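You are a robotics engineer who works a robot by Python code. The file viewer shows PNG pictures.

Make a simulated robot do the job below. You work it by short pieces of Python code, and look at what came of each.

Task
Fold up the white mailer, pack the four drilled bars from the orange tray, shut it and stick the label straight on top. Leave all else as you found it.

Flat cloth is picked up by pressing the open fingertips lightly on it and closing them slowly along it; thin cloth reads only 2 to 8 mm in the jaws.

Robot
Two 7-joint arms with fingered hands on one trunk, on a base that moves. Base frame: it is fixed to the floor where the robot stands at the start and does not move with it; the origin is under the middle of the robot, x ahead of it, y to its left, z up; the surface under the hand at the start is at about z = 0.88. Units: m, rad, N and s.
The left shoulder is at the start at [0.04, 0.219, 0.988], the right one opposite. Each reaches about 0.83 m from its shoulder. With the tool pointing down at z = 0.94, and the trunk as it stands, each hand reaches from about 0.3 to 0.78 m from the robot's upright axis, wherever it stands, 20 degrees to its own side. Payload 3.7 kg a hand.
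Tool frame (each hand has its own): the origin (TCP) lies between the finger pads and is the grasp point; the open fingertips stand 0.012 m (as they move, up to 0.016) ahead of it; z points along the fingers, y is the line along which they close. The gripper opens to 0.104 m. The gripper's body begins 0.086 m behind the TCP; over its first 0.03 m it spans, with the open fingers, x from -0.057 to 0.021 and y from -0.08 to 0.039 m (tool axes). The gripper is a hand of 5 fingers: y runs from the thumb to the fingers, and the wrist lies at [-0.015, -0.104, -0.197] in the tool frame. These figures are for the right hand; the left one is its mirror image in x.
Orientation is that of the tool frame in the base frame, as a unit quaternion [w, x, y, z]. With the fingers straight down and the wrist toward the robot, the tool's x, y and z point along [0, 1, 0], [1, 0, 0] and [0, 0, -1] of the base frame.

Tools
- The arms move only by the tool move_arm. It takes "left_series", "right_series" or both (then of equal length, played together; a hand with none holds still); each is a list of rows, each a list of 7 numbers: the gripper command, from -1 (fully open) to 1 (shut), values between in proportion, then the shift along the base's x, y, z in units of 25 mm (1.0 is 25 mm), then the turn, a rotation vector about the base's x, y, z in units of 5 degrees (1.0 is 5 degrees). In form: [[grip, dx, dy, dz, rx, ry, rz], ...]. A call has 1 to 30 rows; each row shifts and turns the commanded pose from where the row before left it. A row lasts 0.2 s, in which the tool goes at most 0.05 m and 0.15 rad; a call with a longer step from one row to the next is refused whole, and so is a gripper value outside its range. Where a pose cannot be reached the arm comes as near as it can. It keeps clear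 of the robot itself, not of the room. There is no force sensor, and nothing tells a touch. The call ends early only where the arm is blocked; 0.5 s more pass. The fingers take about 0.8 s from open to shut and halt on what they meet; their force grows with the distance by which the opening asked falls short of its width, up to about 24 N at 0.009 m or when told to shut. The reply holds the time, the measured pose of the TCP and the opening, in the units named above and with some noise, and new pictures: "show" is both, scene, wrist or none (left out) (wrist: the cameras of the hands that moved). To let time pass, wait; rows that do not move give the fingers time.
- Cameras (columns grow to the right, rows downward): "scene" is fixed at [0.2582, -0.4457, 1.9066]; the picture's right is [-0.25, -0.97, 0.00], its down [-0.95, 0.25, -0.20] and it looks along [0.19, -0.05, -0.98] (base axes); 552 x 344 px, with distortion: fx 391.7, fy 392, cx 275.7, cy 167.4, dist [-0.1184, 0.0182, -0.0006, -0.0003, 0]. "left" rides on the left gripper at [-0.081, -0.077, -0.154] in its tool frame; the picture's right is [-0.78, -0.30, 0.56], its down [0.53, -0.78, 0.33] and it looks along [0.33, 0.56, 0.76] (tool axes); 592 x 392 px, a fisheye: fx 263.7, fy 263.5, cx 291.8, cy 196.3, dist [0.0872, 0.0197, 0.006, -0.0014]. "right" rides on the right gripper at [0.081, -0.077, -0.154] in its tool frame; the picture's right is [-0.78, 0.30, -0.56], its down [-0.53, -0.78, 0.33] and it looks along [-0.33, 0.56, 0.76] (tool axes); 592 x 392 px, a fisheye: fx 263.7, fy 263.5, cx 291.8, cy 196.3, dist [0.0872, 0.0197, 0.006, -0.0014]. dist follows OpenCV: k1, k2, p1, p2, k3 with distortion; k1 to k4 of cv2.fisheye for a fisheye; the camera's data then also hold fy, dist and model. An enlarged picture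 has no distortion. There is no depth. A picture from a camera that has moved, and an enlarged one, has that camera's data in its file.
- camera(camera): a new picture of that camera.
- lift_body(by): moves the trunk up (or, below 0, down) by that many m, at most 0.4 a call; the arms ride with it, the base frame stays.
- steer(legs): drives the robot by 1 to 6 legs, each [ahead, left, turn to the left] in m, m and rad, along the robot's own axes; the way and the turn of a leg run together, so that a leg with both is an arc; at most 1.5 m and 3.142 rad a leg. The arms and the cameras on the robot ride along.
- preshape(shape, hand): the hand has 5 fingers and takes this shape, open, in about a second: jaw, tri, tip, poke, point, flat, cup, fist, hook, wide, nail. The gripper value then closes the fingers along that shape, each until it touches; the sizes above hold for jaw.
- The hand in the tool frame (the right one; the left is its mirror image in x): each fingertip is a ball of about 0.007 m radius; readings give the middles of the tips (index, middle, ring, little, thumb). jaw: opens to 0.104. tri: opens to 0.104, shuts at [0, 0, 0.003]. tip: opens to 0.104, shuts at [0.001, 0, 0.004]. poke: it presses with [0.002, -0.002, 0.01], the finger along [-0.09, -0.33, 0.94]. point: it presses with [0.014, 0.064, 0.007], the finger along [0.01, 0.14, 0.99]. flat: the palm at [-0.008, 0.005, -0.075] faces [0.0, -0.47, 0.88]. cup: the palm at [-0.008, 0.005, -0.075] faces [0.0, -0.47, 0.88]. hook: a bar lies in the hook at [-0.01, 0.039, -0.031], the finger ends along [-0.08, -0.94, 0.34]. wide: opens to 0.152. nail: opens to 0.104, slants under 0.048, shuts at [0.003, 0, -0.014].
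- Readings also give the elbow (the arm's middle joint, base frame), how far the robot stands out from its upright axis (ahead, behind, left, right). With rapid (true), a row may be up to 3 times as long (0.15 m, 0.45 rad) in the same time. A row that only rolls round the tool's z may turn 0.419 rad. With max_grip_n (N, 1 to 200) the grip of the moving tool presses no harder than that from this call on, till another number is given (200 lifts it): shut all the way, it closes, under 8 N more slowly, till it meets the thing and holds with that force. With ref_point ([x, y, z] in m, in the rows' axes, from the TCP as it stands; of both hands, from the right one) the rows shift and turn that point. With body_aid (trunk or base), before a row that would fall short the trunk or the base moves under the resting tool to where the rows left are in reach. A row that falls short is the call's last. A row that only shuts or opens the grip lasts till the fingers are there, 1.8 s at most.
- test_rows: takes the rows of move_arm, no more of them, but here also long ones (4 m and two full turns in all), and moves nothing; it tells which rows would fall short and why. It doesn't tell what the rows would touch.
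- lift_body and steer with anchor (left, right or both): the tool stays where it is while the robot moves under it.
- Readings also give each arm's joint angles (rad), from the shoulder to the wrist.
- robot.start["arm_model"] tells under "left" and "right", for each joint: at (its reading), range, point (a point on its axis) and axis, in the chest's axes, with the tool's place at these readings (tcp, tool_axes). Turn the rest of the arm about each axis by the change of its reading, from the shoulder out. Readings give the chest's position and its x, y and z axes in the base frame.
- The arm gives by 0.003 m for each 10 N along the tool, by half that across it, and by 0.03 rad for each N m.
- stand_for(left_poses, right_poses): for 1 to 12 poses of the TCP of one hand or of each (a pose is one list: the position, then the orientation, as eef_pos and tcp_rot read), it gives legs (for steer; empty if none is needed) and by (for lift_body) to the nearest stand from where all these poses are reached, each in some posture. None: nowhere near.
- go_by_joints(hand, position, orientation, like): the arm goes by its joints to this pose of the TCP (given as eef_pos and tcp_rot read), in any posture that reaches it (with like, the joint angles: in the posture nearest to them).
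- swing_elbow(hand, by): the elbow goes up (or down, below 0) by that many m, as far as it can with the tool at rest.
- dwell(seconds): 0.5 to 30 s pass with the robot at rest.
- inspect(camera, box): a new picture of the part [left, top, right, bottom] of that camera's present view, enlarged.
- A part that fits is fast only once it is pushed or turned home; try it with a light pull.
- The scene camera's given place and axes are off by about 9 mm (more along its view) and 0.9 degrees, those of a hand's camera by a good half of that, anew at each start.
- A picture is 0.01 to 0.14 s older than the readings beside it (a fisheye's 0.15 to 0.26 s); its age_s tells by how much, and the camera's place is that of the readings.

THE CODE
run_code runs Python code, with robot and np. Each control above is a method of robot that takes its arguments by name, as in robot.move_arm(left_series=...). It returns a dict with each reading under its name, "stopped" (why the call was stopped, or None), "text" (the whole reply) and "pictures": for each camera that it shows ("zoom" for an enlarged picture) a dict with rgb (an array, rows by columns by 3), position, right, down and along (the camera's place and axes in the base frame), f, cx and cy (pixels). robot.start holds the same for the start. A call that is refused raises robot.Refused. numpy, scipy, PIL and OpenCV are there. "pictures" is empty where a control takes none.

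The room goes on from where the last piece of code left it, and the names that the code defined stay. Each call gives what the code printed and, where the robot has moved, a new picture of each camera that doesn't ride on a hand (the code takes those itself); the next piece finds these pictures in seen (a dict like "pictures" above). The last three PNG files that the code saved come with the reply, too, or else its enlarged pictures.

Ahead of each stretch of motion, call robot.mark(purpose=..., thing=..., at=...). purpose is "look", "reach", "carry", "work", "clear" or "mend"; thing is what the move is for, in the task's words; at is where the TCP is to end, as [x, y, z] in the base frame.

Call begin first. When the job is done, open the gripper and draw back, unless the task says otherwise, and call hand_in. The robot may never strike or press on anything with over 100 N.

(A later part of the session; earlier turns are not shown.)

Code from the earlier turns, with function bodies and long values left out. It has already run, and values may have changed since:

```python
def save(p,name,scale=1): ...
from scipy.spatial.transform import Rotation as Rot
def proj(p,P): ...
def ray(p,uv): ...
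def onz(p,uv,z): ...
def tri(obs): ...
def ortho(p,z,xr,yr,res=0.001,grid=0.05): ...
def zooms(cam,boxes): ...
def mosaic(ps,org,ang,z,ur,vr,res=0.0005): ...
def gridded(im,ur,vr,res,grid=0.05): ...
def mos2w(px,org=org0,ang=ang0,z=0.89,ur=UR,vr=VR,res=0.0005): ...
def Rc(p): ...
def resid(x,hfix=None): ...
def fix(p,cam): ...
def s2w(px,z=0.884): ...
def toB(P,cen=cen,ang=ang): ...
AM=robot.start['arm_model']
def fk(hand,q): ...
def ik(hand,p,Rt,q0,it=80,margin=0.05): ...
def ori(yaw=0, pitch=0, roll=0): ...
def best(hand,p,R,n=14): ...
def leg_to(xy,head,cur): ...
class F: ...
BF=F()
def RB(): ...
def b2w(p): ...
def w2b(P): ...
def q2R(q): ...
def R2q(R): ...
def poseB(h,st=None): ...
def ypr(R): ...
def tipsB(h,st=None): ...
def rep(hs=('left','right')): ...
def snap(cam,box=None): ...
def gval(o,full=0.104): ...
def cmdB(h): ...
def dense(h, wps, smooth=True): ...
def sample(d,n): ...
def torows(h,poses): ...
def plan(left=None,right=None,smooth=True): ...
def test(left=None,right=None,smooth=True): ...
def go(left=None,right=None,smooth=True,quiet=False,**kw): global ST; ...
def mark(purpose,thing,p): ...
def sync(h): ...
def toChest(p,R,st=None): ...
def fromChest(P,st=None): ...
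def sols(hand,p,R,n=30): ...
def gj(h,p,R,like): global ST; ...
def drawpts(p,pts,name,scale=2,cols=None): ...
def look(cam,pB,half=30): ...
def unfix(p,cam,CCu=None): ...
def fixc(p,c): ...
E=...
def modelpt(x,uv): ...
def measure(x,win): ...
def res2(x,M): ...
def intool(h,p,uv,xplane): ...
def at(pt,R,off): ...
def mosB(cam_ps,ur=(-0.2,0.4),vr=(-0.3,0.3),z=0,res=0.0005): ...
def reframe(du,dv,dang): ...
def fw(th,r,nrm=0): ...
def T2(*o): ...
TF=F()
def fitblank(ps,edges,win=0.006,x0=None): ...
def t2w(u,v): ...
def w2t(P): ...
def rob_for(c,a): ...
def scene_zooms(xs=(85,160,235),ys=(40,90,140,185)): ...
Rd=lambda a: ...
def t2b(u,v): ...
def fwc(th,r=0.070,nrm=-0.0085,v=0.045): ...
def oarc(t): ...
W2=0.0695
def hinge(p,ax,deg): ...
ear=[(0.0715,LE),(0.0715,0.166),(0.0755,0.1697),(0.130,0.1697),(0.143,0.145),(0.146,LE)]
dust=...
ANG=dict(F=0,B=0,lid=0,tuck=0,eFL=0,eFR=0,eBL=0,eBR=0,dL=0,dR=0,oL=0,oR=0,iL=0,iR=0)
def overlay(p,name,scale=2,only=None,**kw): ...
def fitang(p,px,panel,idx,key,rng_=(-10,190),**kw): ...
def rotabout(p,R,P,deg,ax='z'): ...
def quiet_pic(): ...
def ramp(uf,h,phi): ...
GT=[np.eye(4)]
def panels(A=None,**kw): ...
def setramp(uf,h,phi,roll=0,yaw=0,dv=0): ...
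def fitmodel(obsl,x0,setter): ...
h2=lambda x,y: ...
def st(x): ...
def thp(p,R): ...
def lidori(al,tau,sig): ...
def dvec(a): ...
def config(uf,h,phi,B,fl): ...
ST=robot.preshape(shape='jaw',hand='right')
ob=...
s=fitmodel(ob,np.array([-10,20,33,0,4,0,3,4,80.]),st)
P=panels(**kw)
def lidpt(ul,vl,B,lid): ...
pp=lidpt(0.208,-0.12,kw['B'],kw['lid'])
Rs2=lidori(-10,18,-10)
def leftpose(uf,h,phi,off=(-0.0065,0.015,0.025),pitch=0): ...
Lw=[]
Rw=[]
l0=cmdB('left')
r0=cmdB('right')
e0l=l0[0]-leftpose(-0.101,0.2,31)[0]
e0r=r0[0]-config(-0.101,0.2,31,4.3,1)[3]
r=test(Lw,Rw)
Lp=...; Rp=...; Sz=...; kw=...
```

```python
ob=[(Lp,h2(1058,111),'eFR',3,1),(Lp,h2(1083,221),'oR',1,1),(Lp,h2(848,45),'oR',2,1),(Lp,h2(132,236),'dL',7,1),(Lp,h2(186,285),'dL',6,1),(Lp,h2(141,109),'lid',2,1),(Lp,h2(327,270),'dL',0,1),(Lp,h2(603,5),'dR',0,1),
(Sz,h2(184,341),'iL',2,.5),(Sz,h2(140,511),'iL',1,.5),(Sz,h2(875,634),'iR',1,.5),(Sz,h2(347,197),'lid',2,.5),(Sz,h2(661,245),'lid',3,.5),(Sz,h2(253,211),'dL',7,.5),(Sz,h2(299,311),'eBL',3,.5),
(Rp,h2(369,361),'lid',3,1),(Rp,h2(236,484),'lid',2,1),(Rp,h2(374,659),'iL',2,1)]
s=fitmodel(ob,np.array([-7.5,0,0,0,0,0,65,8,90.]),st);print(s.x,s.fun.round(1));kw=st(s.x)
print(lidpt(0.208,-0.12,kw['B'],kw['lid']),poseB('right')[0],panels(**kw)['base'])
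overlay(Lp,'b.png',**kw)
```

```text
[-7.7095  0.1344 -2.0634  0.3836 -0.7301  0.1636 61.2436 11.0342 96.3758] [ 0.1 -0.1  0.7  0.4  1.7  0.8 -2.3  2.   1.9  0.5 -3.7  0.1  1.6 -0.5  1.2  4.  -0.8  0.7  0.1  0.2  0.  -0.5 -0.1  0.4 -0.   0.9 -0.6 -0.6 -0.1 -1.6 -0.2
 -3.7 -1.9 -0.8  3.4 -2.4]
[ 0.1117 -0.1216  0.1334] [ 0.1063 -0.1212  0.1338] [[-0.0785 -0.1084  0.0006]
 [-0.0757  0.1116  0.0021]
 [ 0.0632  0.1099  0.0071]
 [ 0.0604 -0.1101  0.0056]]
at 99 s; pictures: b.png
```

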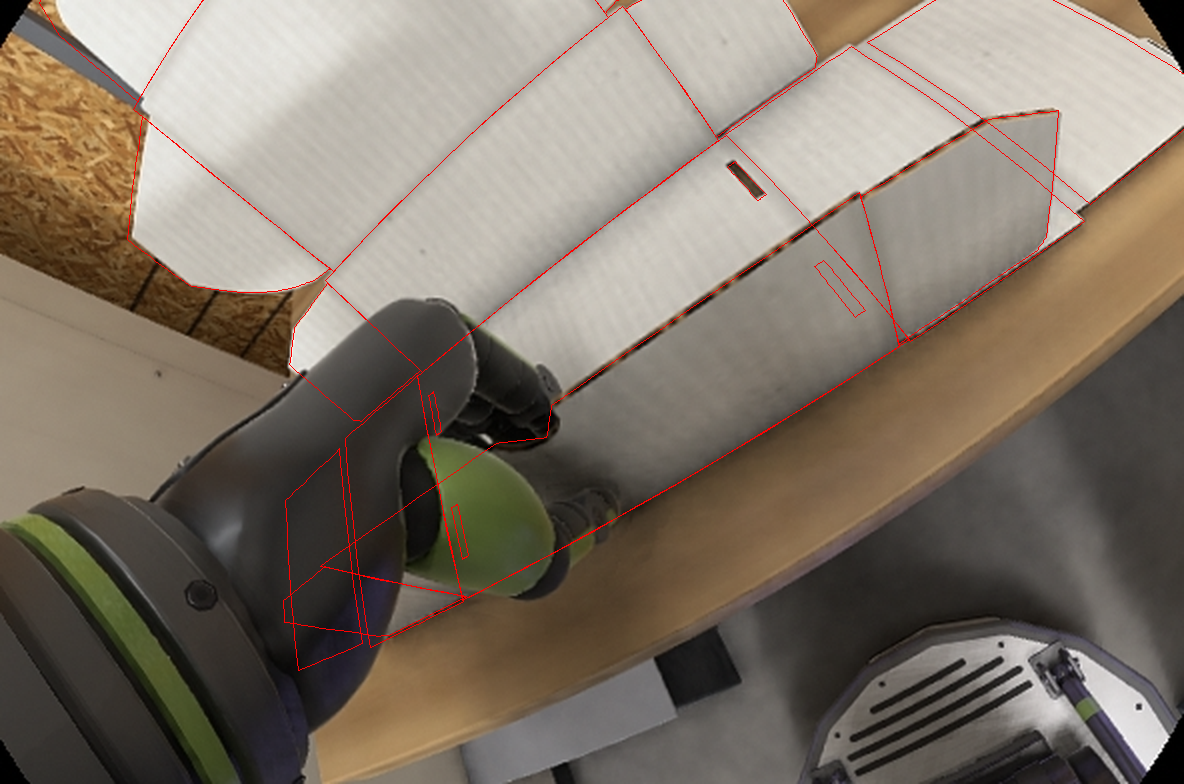

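```python
def rpose(B,fl,uf=-0.077,dz=0):
    c=config(uf,0,0,B,fl);return c[3]+0.004*dvec(B+fl+90)+[0,0,dz]
Bs=[70,78,86,94,102,110,118,125];Lw=[];Rw=[]
for i,B in enumerate(Bs):
    f=(B-62)/(125-62)
    Rw.append((rpose(B,11+11*f),lidori(74+48*f,9-9*f,10+16*f),1,-1))
    Lw.append((np.array([-0.076,0.015,0.025]),ori(0,20*min(1,f*1.3)),1,-1))
r=test(Lw,Rw)
if 'every row' in r['text']:
    mark('work','back wall of the white mailer',Rw[-1][0]);go(Lw,Rw);print(ST['right_fingertips'],ST['left_fingertips'])
    setramp(-0.077,0,0);kw=dict(B=125,lid=22,F=96)
    Rp=snap('right');overlay(Rp,'a.png',**kw);Lp=snap('left');overlay(Lp,'b.png',**kw);Sz=snap('scene',[85,100,320,290]);overlay(Sz,'c.png',**kw)
```

```text
8 rows: every row is in reach
left fingertips at the last pose, as now bent (base frame): [[0.362, -0.237, 0.906], [0.369, -0.221, 0.906], [0.375, -0.206, 0.91], [0.377, -0.191, 0.921], [0.353, -0.228, 0.904]]
right fingertips at the last pose, as now bent (base frame): [[0.349, -0.363, 0.984], [0.353, -0.375, 0.97], [0.356, -0.386, 0.957], [0.352, -0.404, 0.951], [0.34, -0.364, 0.974]]
8 rows, t 100.6
left tcpB [-0.0784  0.0147  0.0241] ypr [-0.4 19.9  0.1] err [-0.0024 -0.0003 -0.0009] gap 0.0045 q [ 1.81  0.22 -1.98  2.4   0.64 -1.74  2.2 ] elb [-0.13  0.27  0.29]
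   index [-0.0708  0.0066  0.0236] mid [-0.071   0.0267  0.0236] thumb [-0.0824  0.0138  0.0215]
right tcpB [-0.035  -0.1196  0.0971] ypr [48.4 55.9 49.3] err [0.0005 0.0004 0.0035] gap 0.0027 q [ 0.06  1.16 -0.39  2.32 -0.19 -0.08  2.1 ] elb [-0.36 -0.52  0.09]
   index [-0.0351 -0.1147  0.1027] mid [-0.0228 -0.1226  0.0918] thumb [-0.0405 -0.1185  0.0905]
[[0.0064, 0.0029, 0.0023], [-0.0113, 0.0074, 0.002], [-0.0284, 0.0081, 0.0017], [-0.0426, 0.0062, -0.0111], [-0.0019, -0.0082, 0.0021]] [[-0.0081, 0.007, 0.0031], [0.012, 0.0067, 0.003], [0.0273, 0.0086, -0.0012], [0.0427, 0.0078, -0.0119], [-0.001, -0.0046, 0.0011]]
at 101 s; pictures: scene, a.png, b.png, c.png
```

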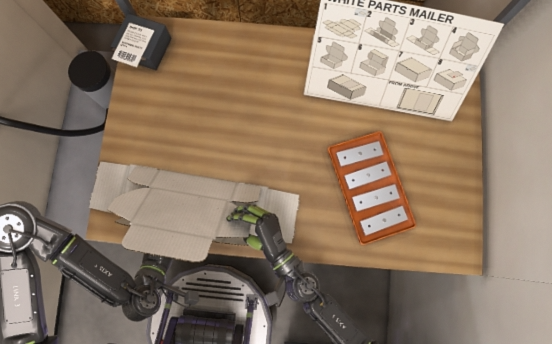

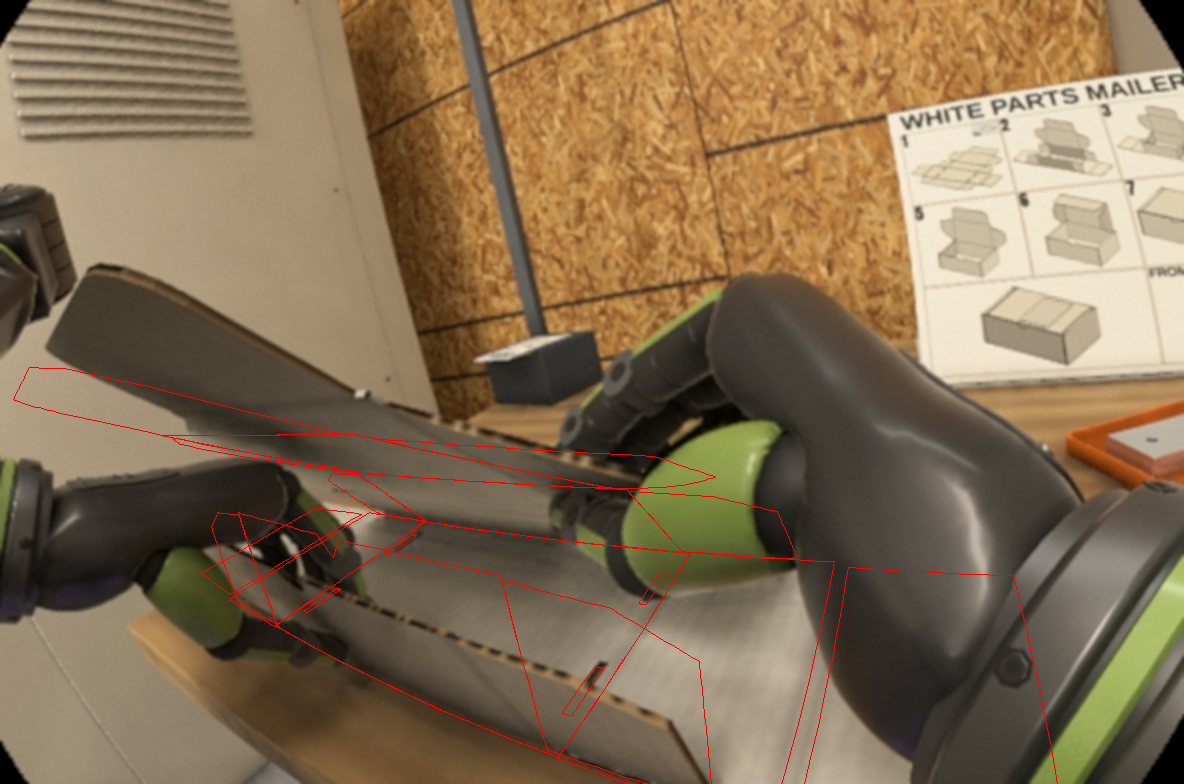

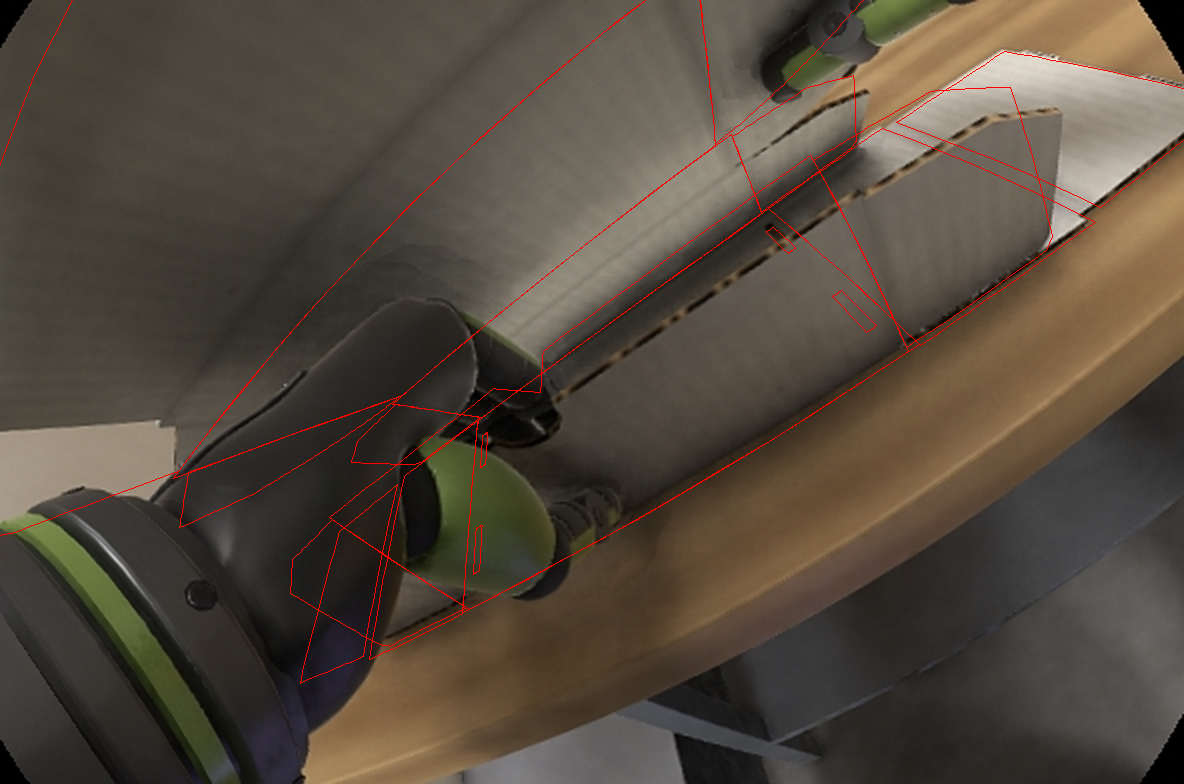

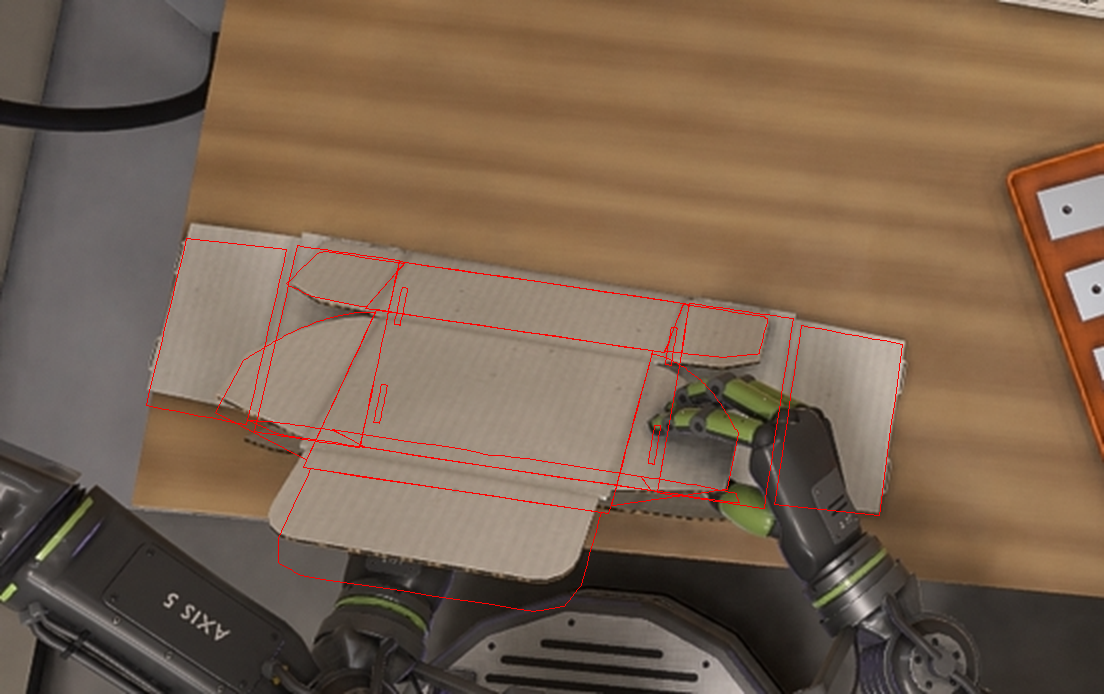

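```python
ob=[(Lp,h2(1059,111),'eFR',3,1),(Lp,h2(1088,221),'oR',1,1),(Lp,h2(1004,50),'iR',2,1),(Lp,h2(869,91),'eBR',3,1),(Lp,h2(160,420),'lid',2,0.5),
(Sz,h2(190,224),'iL',2,.5),(Sz,h2(148,390),'iL',1,.5),(Sz,h2(880,512),'iR',1,.5),(Sz,h2(906,341),'iR',2,.5),(Sz,h2(298,452),'lid',2,.5),(Sz,h2(611,497),'lid',3,.5),(Sz,h2(219,398),'dL',7,.5),(Sz,h2(289,286),'eBL',3,.5),(Sz,h2(760,363),'eBR',3,.5),(Sz,h2(375,315),'dL',0,.5),
(Rp,h2(358,394),'lid',3,0.5),(Rp,h2(668,719),'eFR',4,0.5)]
s=fitmodel(ob,np.array([-7.5,0,0,0,0,0,128,10,80.]),st);print(s.x,s.fun.round(1));kw=st(s.x)
print(lidpt(0.208,-0.12,kw['B'],kw['lid']),poseB('right')[0],panels(**kw)['base'],panels(**kw)['tuck'][4])
```

```text
[ -6.7989  -0.5655  -5.1091   1.6247  -0.0926  -0.5338 133.9816  -1.2462  82.6335] [  1.3   3.    0.4   3.5  -1.5  -1.3   3.1  -3.9  -0.5   1.1  -0.4   0.4   1.6   1.1   1.7  -2.    1.3  -1.7   3.8   1.4   3.4   1.8   1.1   2.2   1.2   0.7
   2.   -0.7   2.6   1.9   7.5   0.  -12.3 -10. ]
[-0.0332 -0.1282  0.095 ] [-0.035  -0.1196  0.0971] [[-0.0679 -0.1153 -0.0088]
 [-0.0681  0.1046 -0.0025]
 [ 0.0704  0.1044  0.0098]
 [ 0.0706 -0.1155  0.0036]] [-0.1424  0.0588  0.199 ]
at 101 s; pictures: none, as the robot has not moved
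```

```python
Lw=[];Rw=[]
for f in np.linspace(0,1,6)[1:]:
    B=130-44*f
    Rw.append((rpose(B,5,-0.073,0.001),lidori(122-34*f,0,26),1,-1));Lw.append((np.array([-0.076,0.015,0.025]),ori(0,20-14*f),1,-1))
pe=Rw[-1][0];Re=Rw[-1][1]
Rw+=[(pe+[0.004,0,0],Re,gval(0.07),-2),(pe+[0.004,-0.004,0],Re,gval(0.07),-1.5),(pe+[0.004,-0.085,0.01],Re,gval(0.07),-3)];Lw+=[(None,None,1,-6.5)]
r=test(Lw,Rw)
if 'every row' in r['text']:
    mark('clear','back wall of the white mailer',Rw[-1][0]);go(Lw,Rw)
    setramp(-0.073,0,0);kw=dict(B=80,lid=3,F=88)
    Rp=snap('right');overlay(Rp,'a.png',**kw);Lp=snap('left');overlay(Lp,'b.png',**kw);Sz=snap('scene',[85,70,320,260]);overlay(Sz,'c.png',**kw)
```

```text
12 rows: every row is in reach
left fingertips at the last pose, as now bent (base frame): [[0.361, -0.24, 0.904], [0.369, -0.221, 0.904], [0.376, -0.207, 0.908], [0.38, -0.192, 0.919], [0.353, -0.228, 0.905]]
right fingertips at the last pose, as now bent (base frame): [[0.412, -0.485, 1.037], [0.412, -0.493, 1.02], [0.41, -0.5, 1.005], [0.401, -0.517, 0.999], [0.4, -0.484, 1.029]]
12 rows, t 104.6
left tcpB [-0.0775  0.0141  0.0245] ypr [-0.3  6.1  0.3] err [-0.0015 -0.0009 -0.0005] gap 0.0055 q [ 1.82  0.32 -1.85  2.3   0.91 -1.56  2.  ] elb [-0.14  0.3   0.3 ]
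   index [-0.0703  0.007   0.0222] mid [-0.0693  0.0247  0.0228] thumb [-0.082   0.0131  0.0229]
right tcpB [ 0.0705 -0.2062  0.1504] ypr [-3.1 -3.9 64. ] err [ 0.0001 -0.0012  0.0012] gap 0.0709 q [ 1.36  1.32 -1.31  1.83  2.14 -0.54  0.65] elb [-0.29 -0.53  0.21]
   index [ 0.1122 -0.1995  0.1524] mid [ 0.1121 -0.2076  0.1374] thumb [ 0.0277 -0.2041  0.1503]
at 105 s; pictures: scene, a.png, b.png, c.png
```

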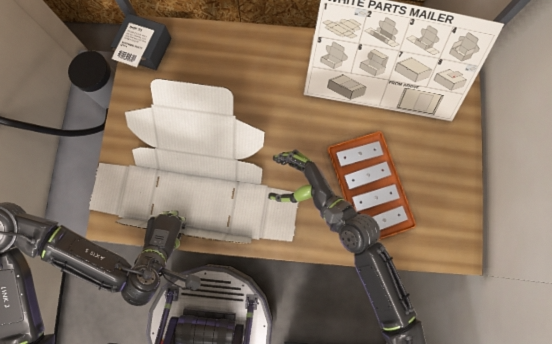

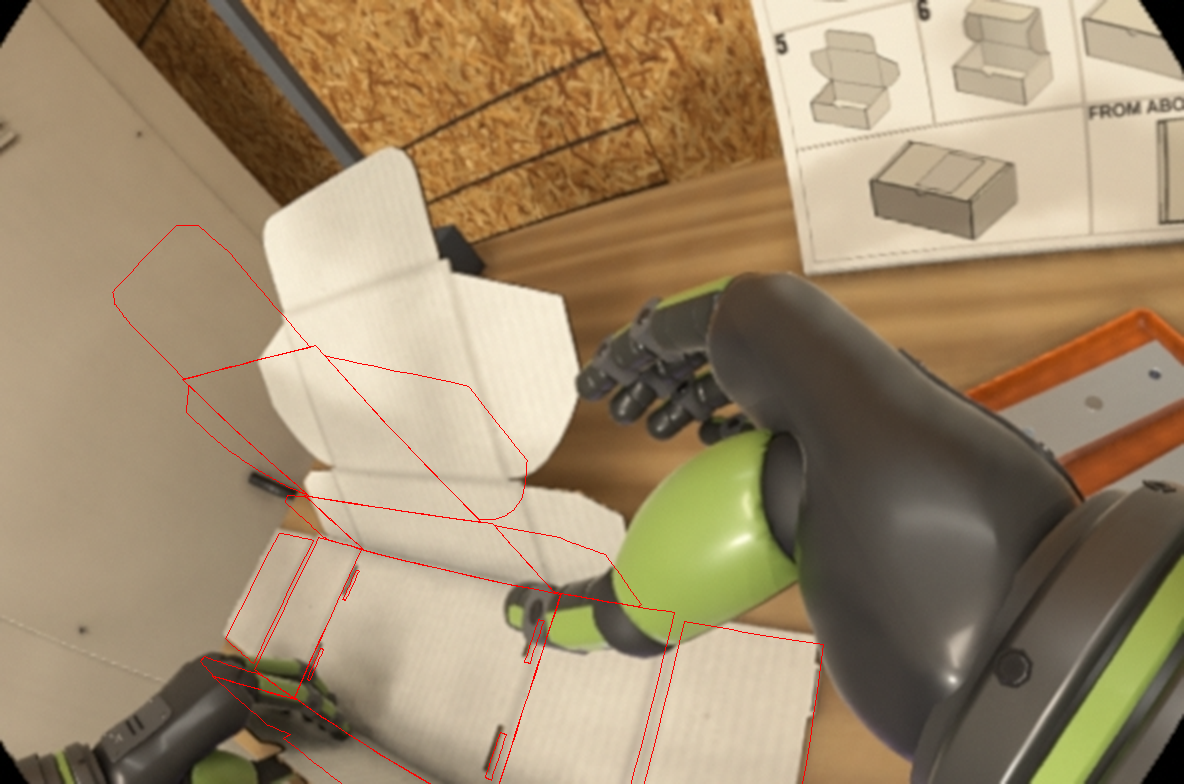

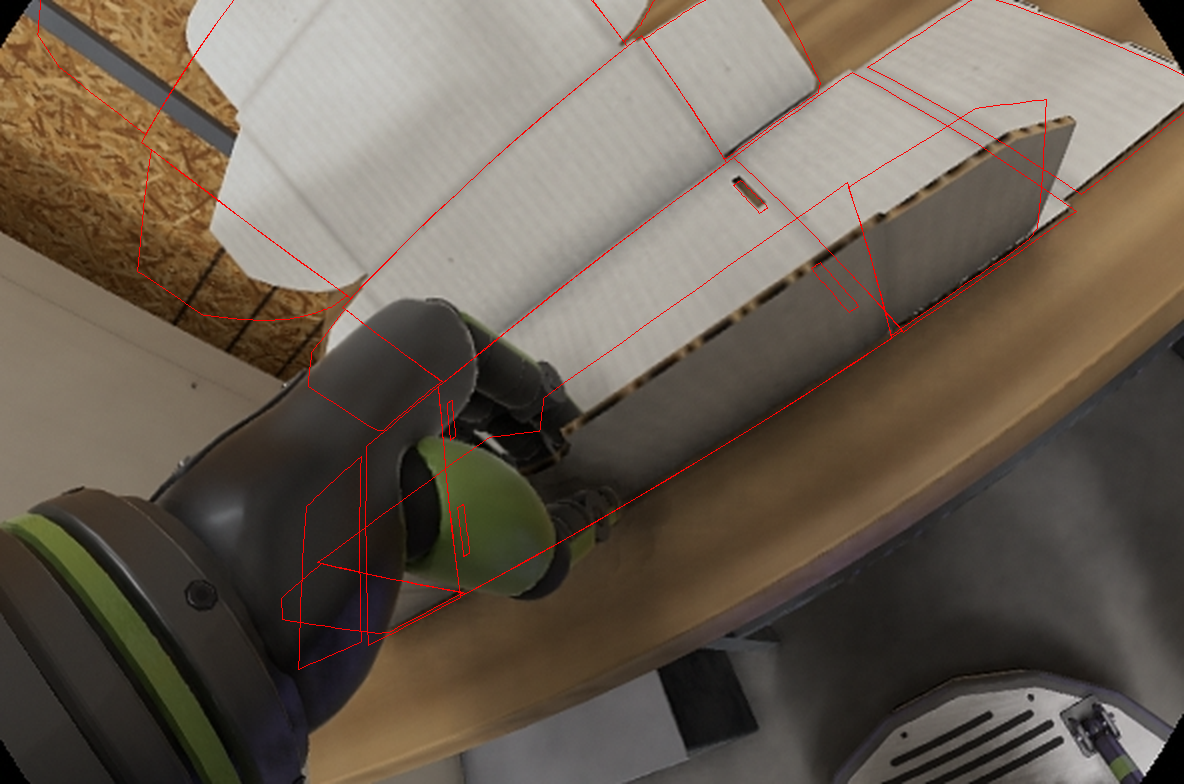

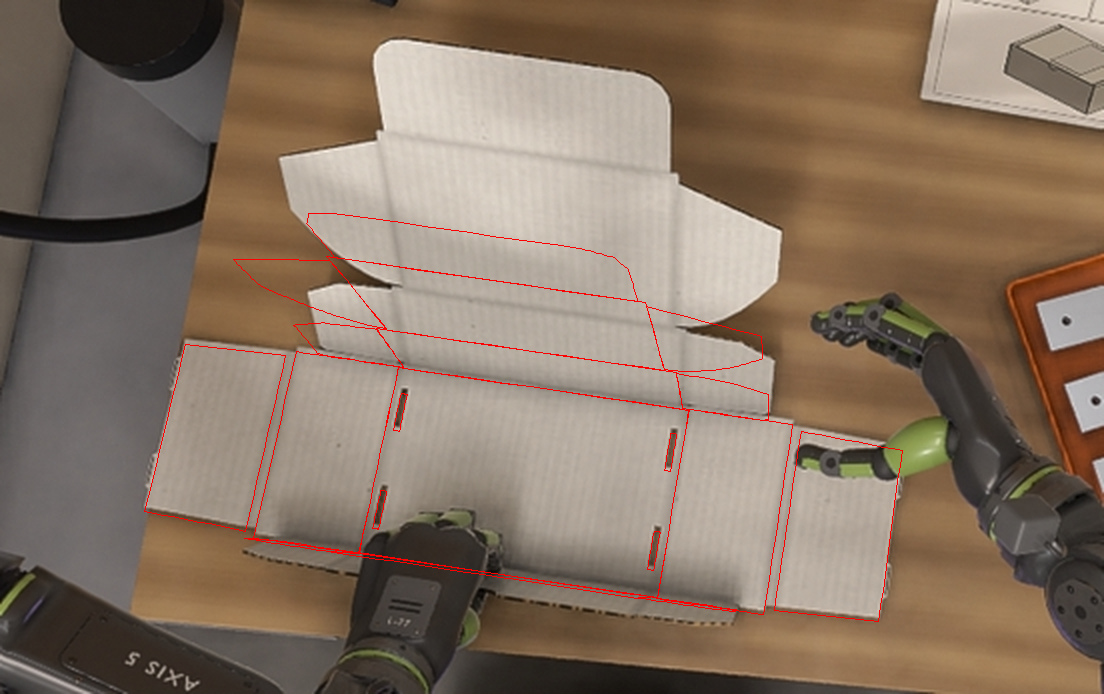

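```python
ob=[(Lp,h2(1073,119),'eFR',3,1),(Lp,h2(1069,209),'oR',1,1),(Lp,h2(849,69),'oR',2,1),(Lp,h2(210,229),'dL',7,1),(Lp,h2(247,275),'dL',6,1),(Lp,h2(234,112),'lid',2,1),
(Sz,h2(185,340),'iL',2,.5),(Sz,h2(145,508),'iL',1,.5),(Sz,h2(879,620),'iR',1,.5),(Sz,h2(377,131),'lid',2,.5),(Sz,h2(678,175),'lid',3,.5),(Sz,h2(279,158),'dL',7,.5),(Sz,h2(781,230),'dR',7,.5),(Sz,h2(308,293),'eBL',3,.5),(Sz,h2(774,361),'eBR',3,.5),
(Rp,h2(449,260),'lid',3,1),(Rp,h2(562,297),'dR',7,1),(Rp,h2(259,361),'dL',7,1)]
s=fitmodel(ob,np.array([-7.5,0,0,0,0,0,50,0,80.]),st);print(s.x,s.fun.round(1));kw=st(s.x)
```

```text
[-7.03    0.1174 -0.4661  0.3462 -0.1244  0.0736 58.1667 -2.1638 77.256 ] [-0.1  0.1  0.4 -0.1 -0.4  0.3  0.1 -1.5  0.6 -0.2  1.9  2.  -0.3 -0.1 -0.5 -0.3 -0.2 -0.3 -0.8  1.4 -0.4  1.6 -1.   0.4  0.2  1.2 -1.1  0.2 -0.2  0.8 -1.5
 -0.6  1.8 -1.6 -1.  -0.8]
at 105 s; pictures: none, as the robot has not moved
```

```python
GT[0]=np.eye(4)
SZ=scene_zooms(ys=(100,150,200));EW=[E[3],E[4],E[5],E[10],E[11]]
xx=fitblank(SZ,EW,win=0.006);reframe(xx[0],xx[1],np.degrees(xx[2]));print(w2t(BF.c),np.degrees(BF.a-TF.a))
ANG.update(B=58,lid=-2,F=77)
def rp2(B,fl=0,r=0.120,v=-0.120): return np.array([W2,v,0])+0.0785*dvec(B)+(r-0.0785)*dvec(B+fl)+0.002*dvec(B+fl+90)
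for B,o in ((58,(58,8,20)),(100,(98,2,26)),(151,(135,-8,32))):
    p=rp2(B);R=lidori(*o);print(B,p,'wrist',p+R@[-0.015,-0.104,-0.197],'flange',p+R@[-0.015,-0.0713,-0.153],'thenar',p+R@[0,-0.04,-0.075],'thMCP',p+R@[0,-0.025,-0.055],'little',p+R@[-0.05,0.02,-0.05],'cam',p+R@[0.081,-0.077,-0.154])
rep()
```

```text
fit n 69 du dv [-0.0001  0.0001] deg -0.06200509250706997 med 0.2575200361348532
[-0.0586  0.0081  0.    ] -3.2246316539971582
58 [ 0.1314 -0.12    0.1028] wrist [ 0.0461 -0.2948  0.2124] flange [ 0.0717 -0.2582  0.1806] thenar [ 0.1014 -0.1846  0.1493] thMCP [ 0.1131 -0.1679  0.1348] little [ 0.1269 -0.1862  0.0713] cam [ 0.1146 -0.2255  0.2603]
100 [ 0.0467 -0.12    0.1178] wrist [-0.073  -0.3003  0.1729] flange [-0.0365 -0.2618  0.1591] thenar [ 0.     -0.1861  0.1438] thMCP [ 0.0167 -0.1686  0.1376] little [ 0.0679 -0.1875  0.0979] cam [-0.0542 -0.2204  0.2441]
151 [-0.0364 -0.12    0.0564] wrist [-0.1594 -0.3057  0.0725] flange [-0.1228 -0.2649  0.0731] thenar [-0.087  -0.1877  0.0657] thMCP [-0.0702 -0.1691  0.066 ] little [-0.005  -0.1861  0.0629] cam [-0.1849 -0.2155  0.1274]
left tcpB [-0.0774  0.0139  0.0245] ypr [-0.2  6.1  0.3] err [-0.0015 -0.0009 -0.0005] gap 0.0055 q [ 1.82  0.32 -1.85  2.3   0.91 -1.56  2.  ] elb [-0.14  0.3   0.3 ]
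   index [-0.0701  0.0068  0.0222] mid [-0.0692  0.0245  0.0228] thumb [-0.0818  0.013   0.0229]
right tcpB [ 0.0709 -0.2062  0.1504] ypr [-3.  -3.9 64. ] err [ 0.0001 -0.0012  0.0012] gap 0.0709 q [ 1.36  1.32 -1.31  1.83  2.14 -0.54  0.65] elb [-0.29 -0.53  0.21]
   index [ 0.1126 -0.1995  0.1524] mid [ 0.1125 -0.2075  0.1374] thumb [ 0.028  -0.2042  0.1503]
at 105 s; pictures: 459_zoom.png, 460_zoom.png, 461_zoom.png
```

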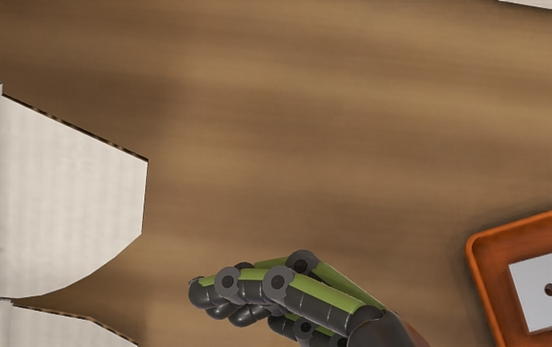

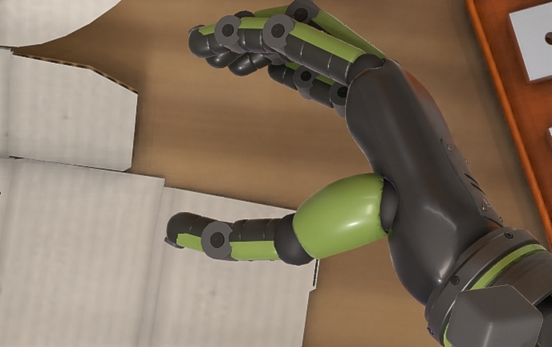

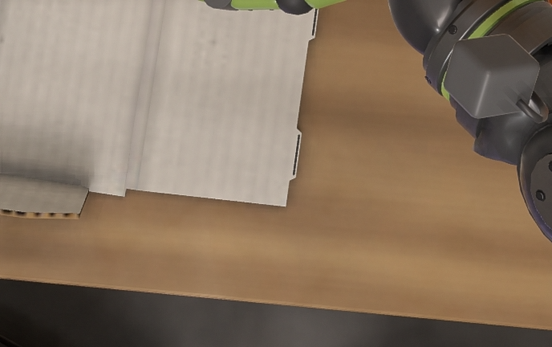

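```python
rep()
print(ANG)
p=snap('scene'); save(p,'s0.png',2)
```

```text
left tcpB [-0.0774  0.0139  0.0245] ypr [-0.2  6.1  0.3] err [-0.0015 -0.0009 -0.0005] gap 0.0055 q [ 1.82  0.32 -1.85  2.3   0.91 -1.56  2.  ] elb [-0.14  0.3   0.3 ]
   index [-0.0701  0.0068  0.0222] mid [-0.0692  0.0245  0.0228] thumb [-0.0818  0.013   0.0229]
right tcpB [ 0.0709 -0.2062  0.1504] ypr [-3.  -3.9 64. ] err [ 0.0001 -0.0012  0.0012] gap 0.0709 q [ 1.36  1.32 -1.31  1.83  2.14 -0.54  0.65] elb [-0.29 -0.53  0.21]
   index [ 0.1126 -0.1995  0.1524] mid [ 0.1125 -0.2075  0.1374] thumb [ 0.028  -0.2042  0.1503]
{'F': 77, 'B': 58, 'lid': -2, 'tuck': 0, 'eFL': 0, 'eFR': 0, 'eBL': 0, 'eBR': 0, 'dL': 0, 'dR': 0, 'oL': 0, 'oR': 0, 'iL': 0, 'iR': 0}
at 105 s; pictures: s0.png
```

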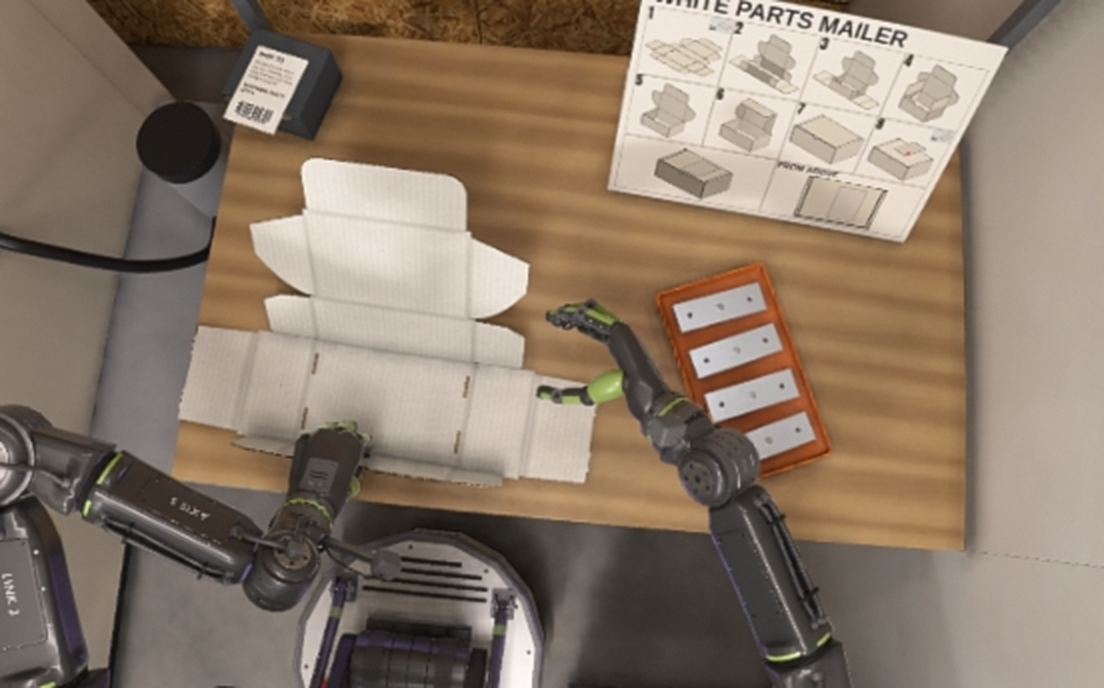

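```python
z=snap('scene',[300,0,510,125]); save(z,'c0.png',2)
p=snap('right'); overlay(p,'r0.png',2)
p=snap('left'); overlay(p,'l0.png',2)
print({k:(v if not isinstance(v,(dict,list)) else '...') for k,v in ST.items() if k!='text'})
print(AM['right']['range'], AM['left']['range'])
```

```text
{'stopped': None, 'clock': 104.6, 'left_eef_pos': '...', 'left_tcp_rot': '...', 'left_finger_gap': 0.0055, 'left_shape': 'jaw', 'left_fingertips': '...', 'left_joint angles': '...', 'left_elbow': '...', 'right_eef_pos': '...', 'right_tcp_rot': '...', 'right_finger_gap': 0.0709, 'right_shape': 'jaw', 'right_fingertips': '...', 'right_joint angles': '...', 'right_elbow': '...', "left joints allow a turn about the tool's z of": '...', "right joints allow a turn about the tool's z of": '...', 'trunk travel left (down, up)': '...', 'robot x, y, heading': '...', 'stands out': '...', 'chest position': '...', 'chest axes': '...', 'pictures': '...'}
[[-1.15192, 2.96706], [-0.40143, 2.56563], [-2.56563, 2.56563], [0.03491, 2.51327], [-2.86234, 2.86234], [-2.00713, 2.00713], [-3.00197, 3.00197]] [[-1.15192, 2.96706], [-0.40143, 2.56563], [-2.56563, 2.56563], [0.03491, 2.51327], [-2.86234, 2.86234], [-2.00713, 2.00713], [-3.00197, 3.00197]]
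at 105 s; pictures: c0.png, r0.png, l0.png
```

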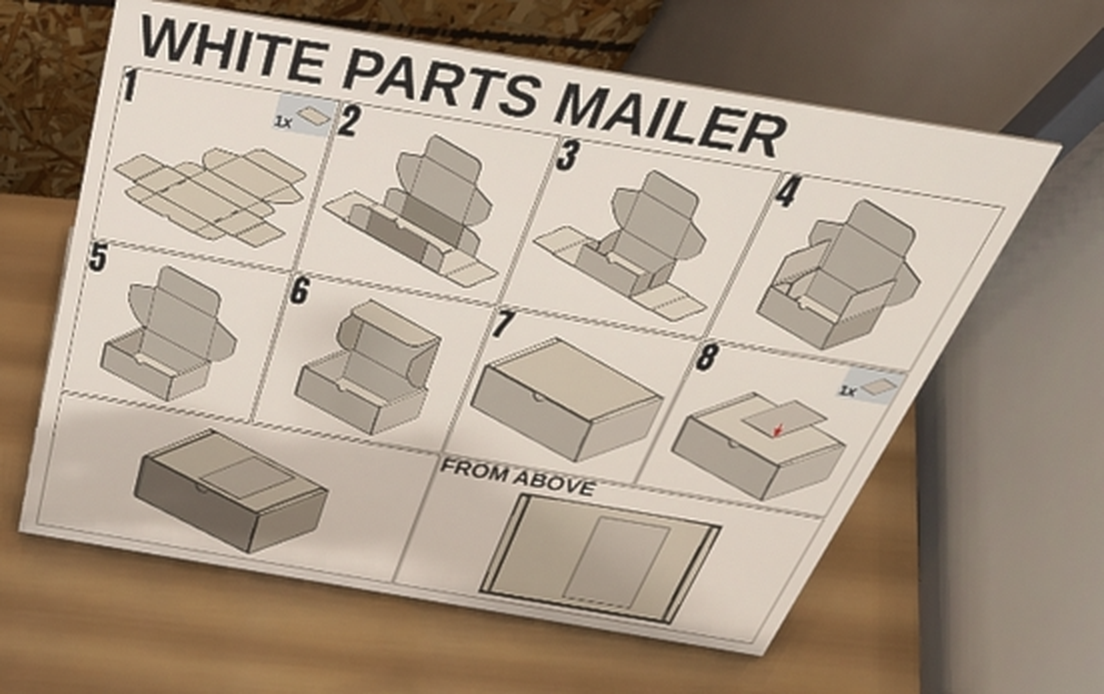

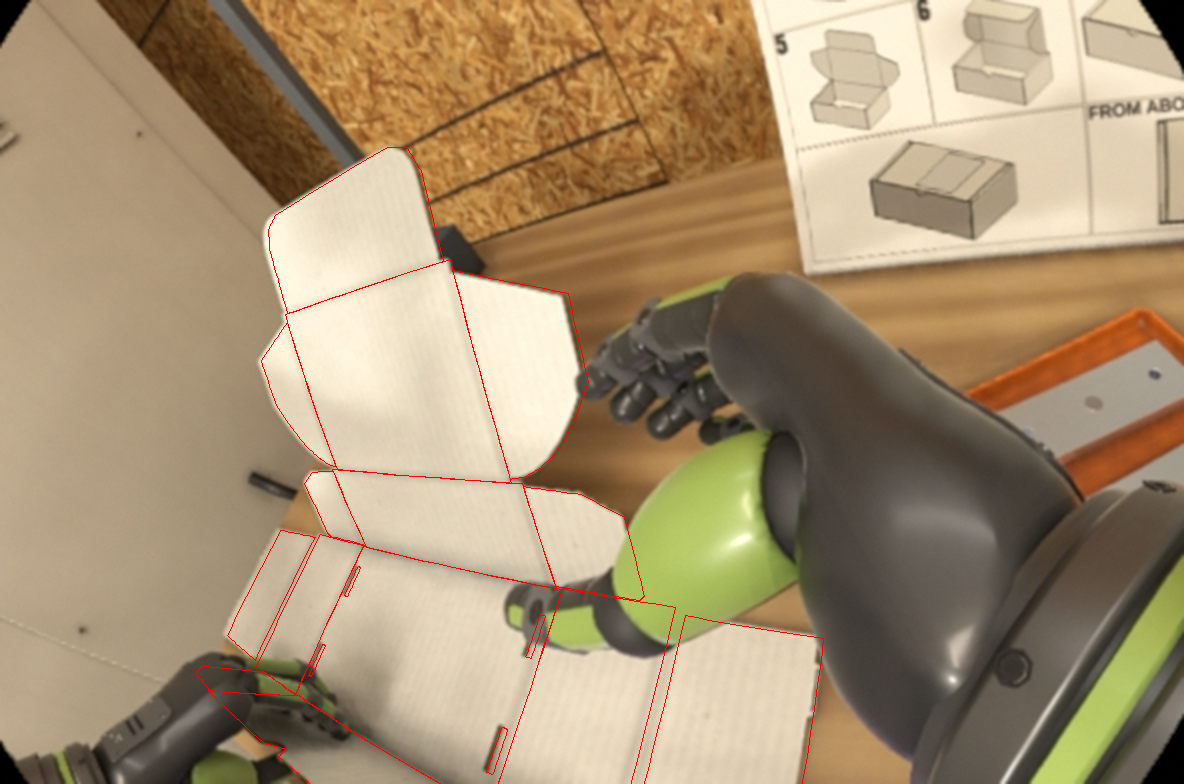

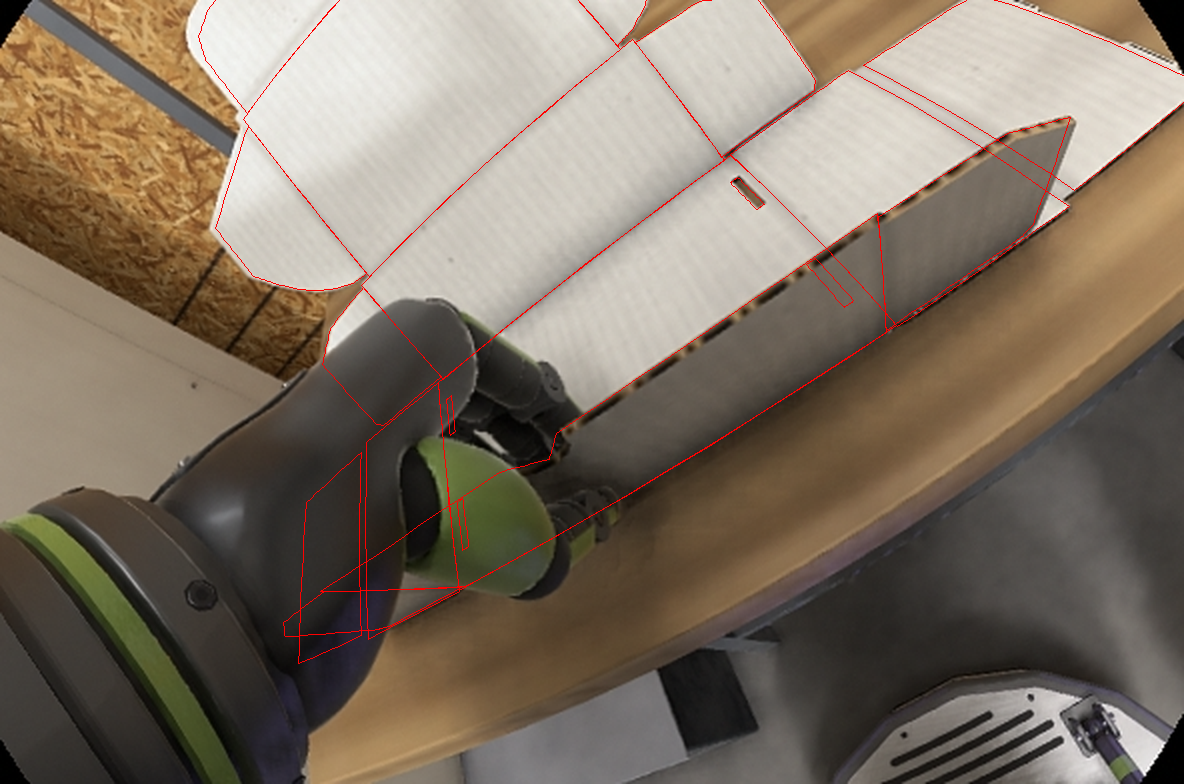

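```python
print(ear,dust)
for k in ['trunk travel left (down, up)','robot x, y, heading','stands out','chest position']: print(k,ST[k])
print(w2b(ST['chest position']))
g=gval(0.05)
pre=rp2(58)+[0,-0.075,0.012]
Rw=[(pre,lidori(58,8,20),g),(rp2(58),None,g,0.02),(None,None,1,-1),(rp2(80),lidori(79,5,23),1),(rp2(100),lidori(98,2,26),1),(rp2(125),lidori(117,-3,29),1),(rp2(151),lidori(135,-8,32),1)]
r=test(None,Rw)
q=np.array(ST['right_joint angles'])
for w in Rw:
    if w[0] is None: continue
    R=w[1] if w[1] is not None else R
    pc,Rc=toChest(w[0],R);q,e,pts=ik('right',pc,Rc,q)
    print(w[0].round(3),q.round(2),round(e,4),'wrist',(w[0]+R@np.array([-0.015,-0.104,-0.197])).round(3),'elb',fromChest(pts[3]).round(2),'cam',(w[0]+R@np.array([0.081,-0.077,-0.154])).round(3),'thenar',(w[0]+R@np.array([0.0,-0.052,-0.06])).round(3))
```

```text
[(0.0715, 0.1055), (0.0715, 0.166), (0.0755, 0.1697), (0.13, 0.1697), (0.143, 0.145), (0.146, 0.1055)] [(0.1505, 0.0974), (0.1525, 0.109), (0.158, 0.121), (0.166, 0.133), (0.177, 0.145), (0.191, 0.156), (0.207, 0.167), (0.251, 0.167), (0.276, 0.0974)]
trunk travel left (down, up) [-0.345, 0.126]
robot x, y, heading [-0.0006, -0.1121, -0.348]
stands out [0.585, 0.376, 0.37, 0.59]
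chest position [-0.0043, -0.1121, 1.1079]
[-0.4549 -0.0185  0.2259]
19 rows: every row is in reach
right fingertips at the last pose, as now bent (base frame): [[0.373, -0.369, 0.968], [0.379, -0.381, 0.958], [0.383, -0.395, 0.951], [0.382, -0.416, 0.948], [0.312, -0.358, 0.91]]
[ 0.131 -0.195  0.115] [ 1.47  1.08 -1.43  1.52  2.05 -0.79  1.11] 0.0002 wrist [ 0.046 -0.37   0.224] elb [-0.22 -0.49  0.21] cam [ 0.115 -0.301  0.272] thenar [ 0.09  -0.244  0.162]
[ 0.131 -0.12   0.103] [ 1.51  0.96 -1.52  1.6   1.87 -0.66  1.36] 0.0002 wrist [ 0.046 -0.295  0.212] elb [-0.19 -0.47  0.21] cam [ 0.115 -0.226  0.26 ] thenar [ 0.09  -0.169  0.15 ]
[ 0.088 -0.12   0.119] [ 1.49  1.12 -1.56  1.89  1.57 -0.38  1.39] 0.0 wrist [-0.019 -0.298  0.2  ] elb [-0.23 -0.5   0.21] cam [ 0.025 -0.223  0.265] thenar [ 0.037 -0.171  0.151]
[ 0.047 -0.12   0.118] [ 1.32  1.24 -1.46  2.09  0.91 -0.21  1.71] 0.0 wrist [-0.073 -0.3    0.173] elb [-0.27 -0.52  0.2 ] cam [-0.054 -0.22   0.244] thenar [-0.01  -0.172  0.136]
[-0.001 -0.12   0.097] [ 0.64  1.28 -0.9   2.23  0.18 -0.13  1.97] 0.0 wrist [-0.123 -0.304  0.13 ] elb [-0.31 -0.53  0.15] cam [-0.129 -0.219  0.197] thenar [-0.058 -0.175  0.102]
[-0.036 -0.12   0.056] [ 0.    1.11 -0.4   2.26 -0.26 -0.    1.88] 0.0 wrist [-0.159 -0.306  0.073] elb [-0.37 -0.51  0.08] cam [-0.185 -0.215  0.127] thenar [-0.092 -0.177  0.051]
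at 105 s; pictures: scene
```

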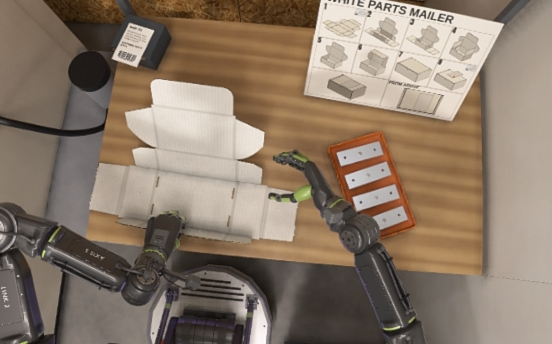

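```python
PT={'left':np.array([-0.014,0.064,0.0]),'right':np.array([0.014,0.064,0.0])}
WR={'left':np.array([0.015,-0.104,-0.197]),'right':np.array([-0.015,-0.104,-0.197])}
CAMO={'left':np.array([-0.081,-0.077,-0.154]),'right':np.array([0.081,-0.077,-0.154])}
def chain(h,poses,q=None,pr=True):
    q=np.array(ST[h+'_joint angles']) if q is None else q
    lo,hi=np.array(AM[h]['range']).T
    for p,R in poses:
        pc,Rc=toChest(p,R);q,e,pts=ik(h,pc,Rc,q)
        if pr: print(np.round(p,3),q.round(2),'e %.4f m %.2f'%(e,np.minimum(q-lo,hi-q).min()),'wr',(p+R@WR[h]).round(2),'elb',fromChest(pts[3]).round(2),'cam',(p+R@CAMO[h]).round(2))
    return q
def tp(h,tip,y,p,r=0):
    R=ori(y,p,r);return at(tip,R,PT[h]),R
P=[(np.array([-0.077,0.014,0.11]),ori(0,6)),(np.array([-0.04,0.15,0.13]),ori(-25,12)),tp('left',(0.06,0.22,0.07),-55,20),tp('left',(0.085,0.2,0.03),-70,25),tp('left',(0.085,0.158,0.025),-70,25),tp('left',(0.04,0.15,0.02),-60,20),tp('left',(0.018,0.11,0.02),-45,15),tp('left',(0.025,0.075,0.015),-30,12),tp('left',(0.045,0.055,0.012),-20,10)]
q=chain('left',P)
```

```text
[-0.077  0.014  0.11 ] [ 1.98  0.36 -1.66  2.27  1.18 -1.58  1.87] e 0.0000 m 0.24 wr [-0.2   0.03  0.3 ] elb [-0.15  0.31  0.35] cam [-0.17 -0.07  0.26]
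[-0.04  0.15  0.13] [ 1.97  1.1  -1.71  2.34  1.2  -1.    0.93] e 0.0000 m 0.17 wr [-0.16  0.22  0.3 ] elb [-0.29  0.49  0.29] cam [-0.17  0.12  0.26]
[0.037 0.277 0.048] [ 1.61  1.25 -1.71  1.67  2.36 -0.73 -1.  ] e 0.0000 m 0.50 wr [-0.05  0.42  0.2 ] elb [-0.33  0.51  0.23] cam [-0.1   0.33  0.17]
[0.078 0.259 0.003] [ 1.41  0.99 -1.61  1.24  2.65 -1.   -1.49] e 0.0000 m 0.21 wr [0.03 0.43 0.14] elb [-0.25  0.47  0.19] cam [-0.04  0.36  0.11]
[ 0.078  0.217 -0.002] [ 1.41  0.96 -1.63  1.34  2.62 -0.88 -1.43] e 0.0000 m 0.24 wr [0.03 0.39 0.13] elb [-0.25  0.46  0.19] cam [-0.04  0.32  0.1 ]
[ 0.022  0.209 -0.002] [ 1.57  1.15 -1.82  1.77  2.36 -0.55 -1.04] e 0.0002 m 0.50 wr [-0.05  0.36  0.15] elb [-0.3   0.49  0.22] cam [-0.11  0.28  0.12]
[-0.016  0.164  0.003] [ 2.02  1.07 -2.33  2.14  1.13 -0.28  0.5 ] e 0.0000 m 0.24 wr [-0.11  0.28  0.17] elb [-0.29  0.48  0.28] cam [-0.15  0.19  0.13]
[-0.022  0.118  0.002] [ 1.74  0.96 -1.97  2.27  0.67 -0.77  1.16] e 0.0000 m 0.24 wr [-0.14  0.2   0.17] elb [-0.25  0.46  0.25] cam [-0.16  0.1   0.14]
[-0.009  0.09   0.001] [ 1.7   0.78 -1.9   2.24  0.65 -1.03  1.39] e 0.0000 m 0.28 wr [-0.13  0.15  0.18] elb [-0.2   0.43  0.25] cam [-0.13  0.05  0.14]
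at 105 s; pictures: none, as the robot has not moved
```

```python
g=gval(0.05)
def rp3(B,fl=0): return rp2(B,fl,r=0.122,v=-0.132)
mark('reach','back wall and lid of the white mailer',rp3(57))
pre=rp3(57)+[0,-0.06,0.012]
go(None,[(pre,lidori(57,8,20),g),(rp3(57),None,g,0.02),(None,None,1,-1),(None,None,1,-2)],show='none')
p=snap('right'); overlay(p,'r0.png',2)
p=snap('scene'); overlay(p,'s0.png',2)
```

```text
11 rows, t 108.7
right tcpB [ 0.1345 -0.1319  0.1039] ypr [-56.2 -54.3  52.2] err [0.0002 0.0001 0.0005] gap 0.0002 q [ 1.55  0.96 -1.57  1.57  1.95 -0.67  1.3 ] elb [-0.19 -0.47  0.22]
   index [ 0.1423 -0.1263  0.1049] mid [ 0.1338 -0.1326  0.091 ] thumb [ 0.129  -0.129   0.1071]
Traceback (most recent call last):
  File "code76", line 6, in <module>
    p=snap('right'); overlay(p,'r0.png',2)
  File "code11", line 25, in snap
    return fix(r['pictures'][cam if box is None else 'zoom'],cam)
  File "code8", line 5, in fix
    q=dict(p);R=Rc(p);c=CC[cam]
                ~~^^^
TypeError: 'numpy.ndarray' object is not callable
at 109 s; pictures: scene
```

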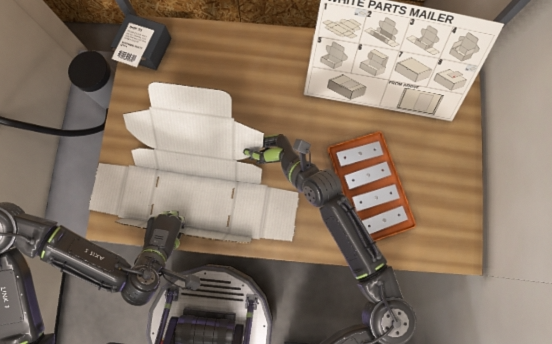

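```python
def Rc(p): return np.array([p['right'],p['down'],p['along']]).T
p=snap('right'); overlay(p,'r0.png',2)
p=snap('scene'); overlay(p,'s0.png',2)
```

```text
at 109 s; pictures: r0.png, s0.png
```

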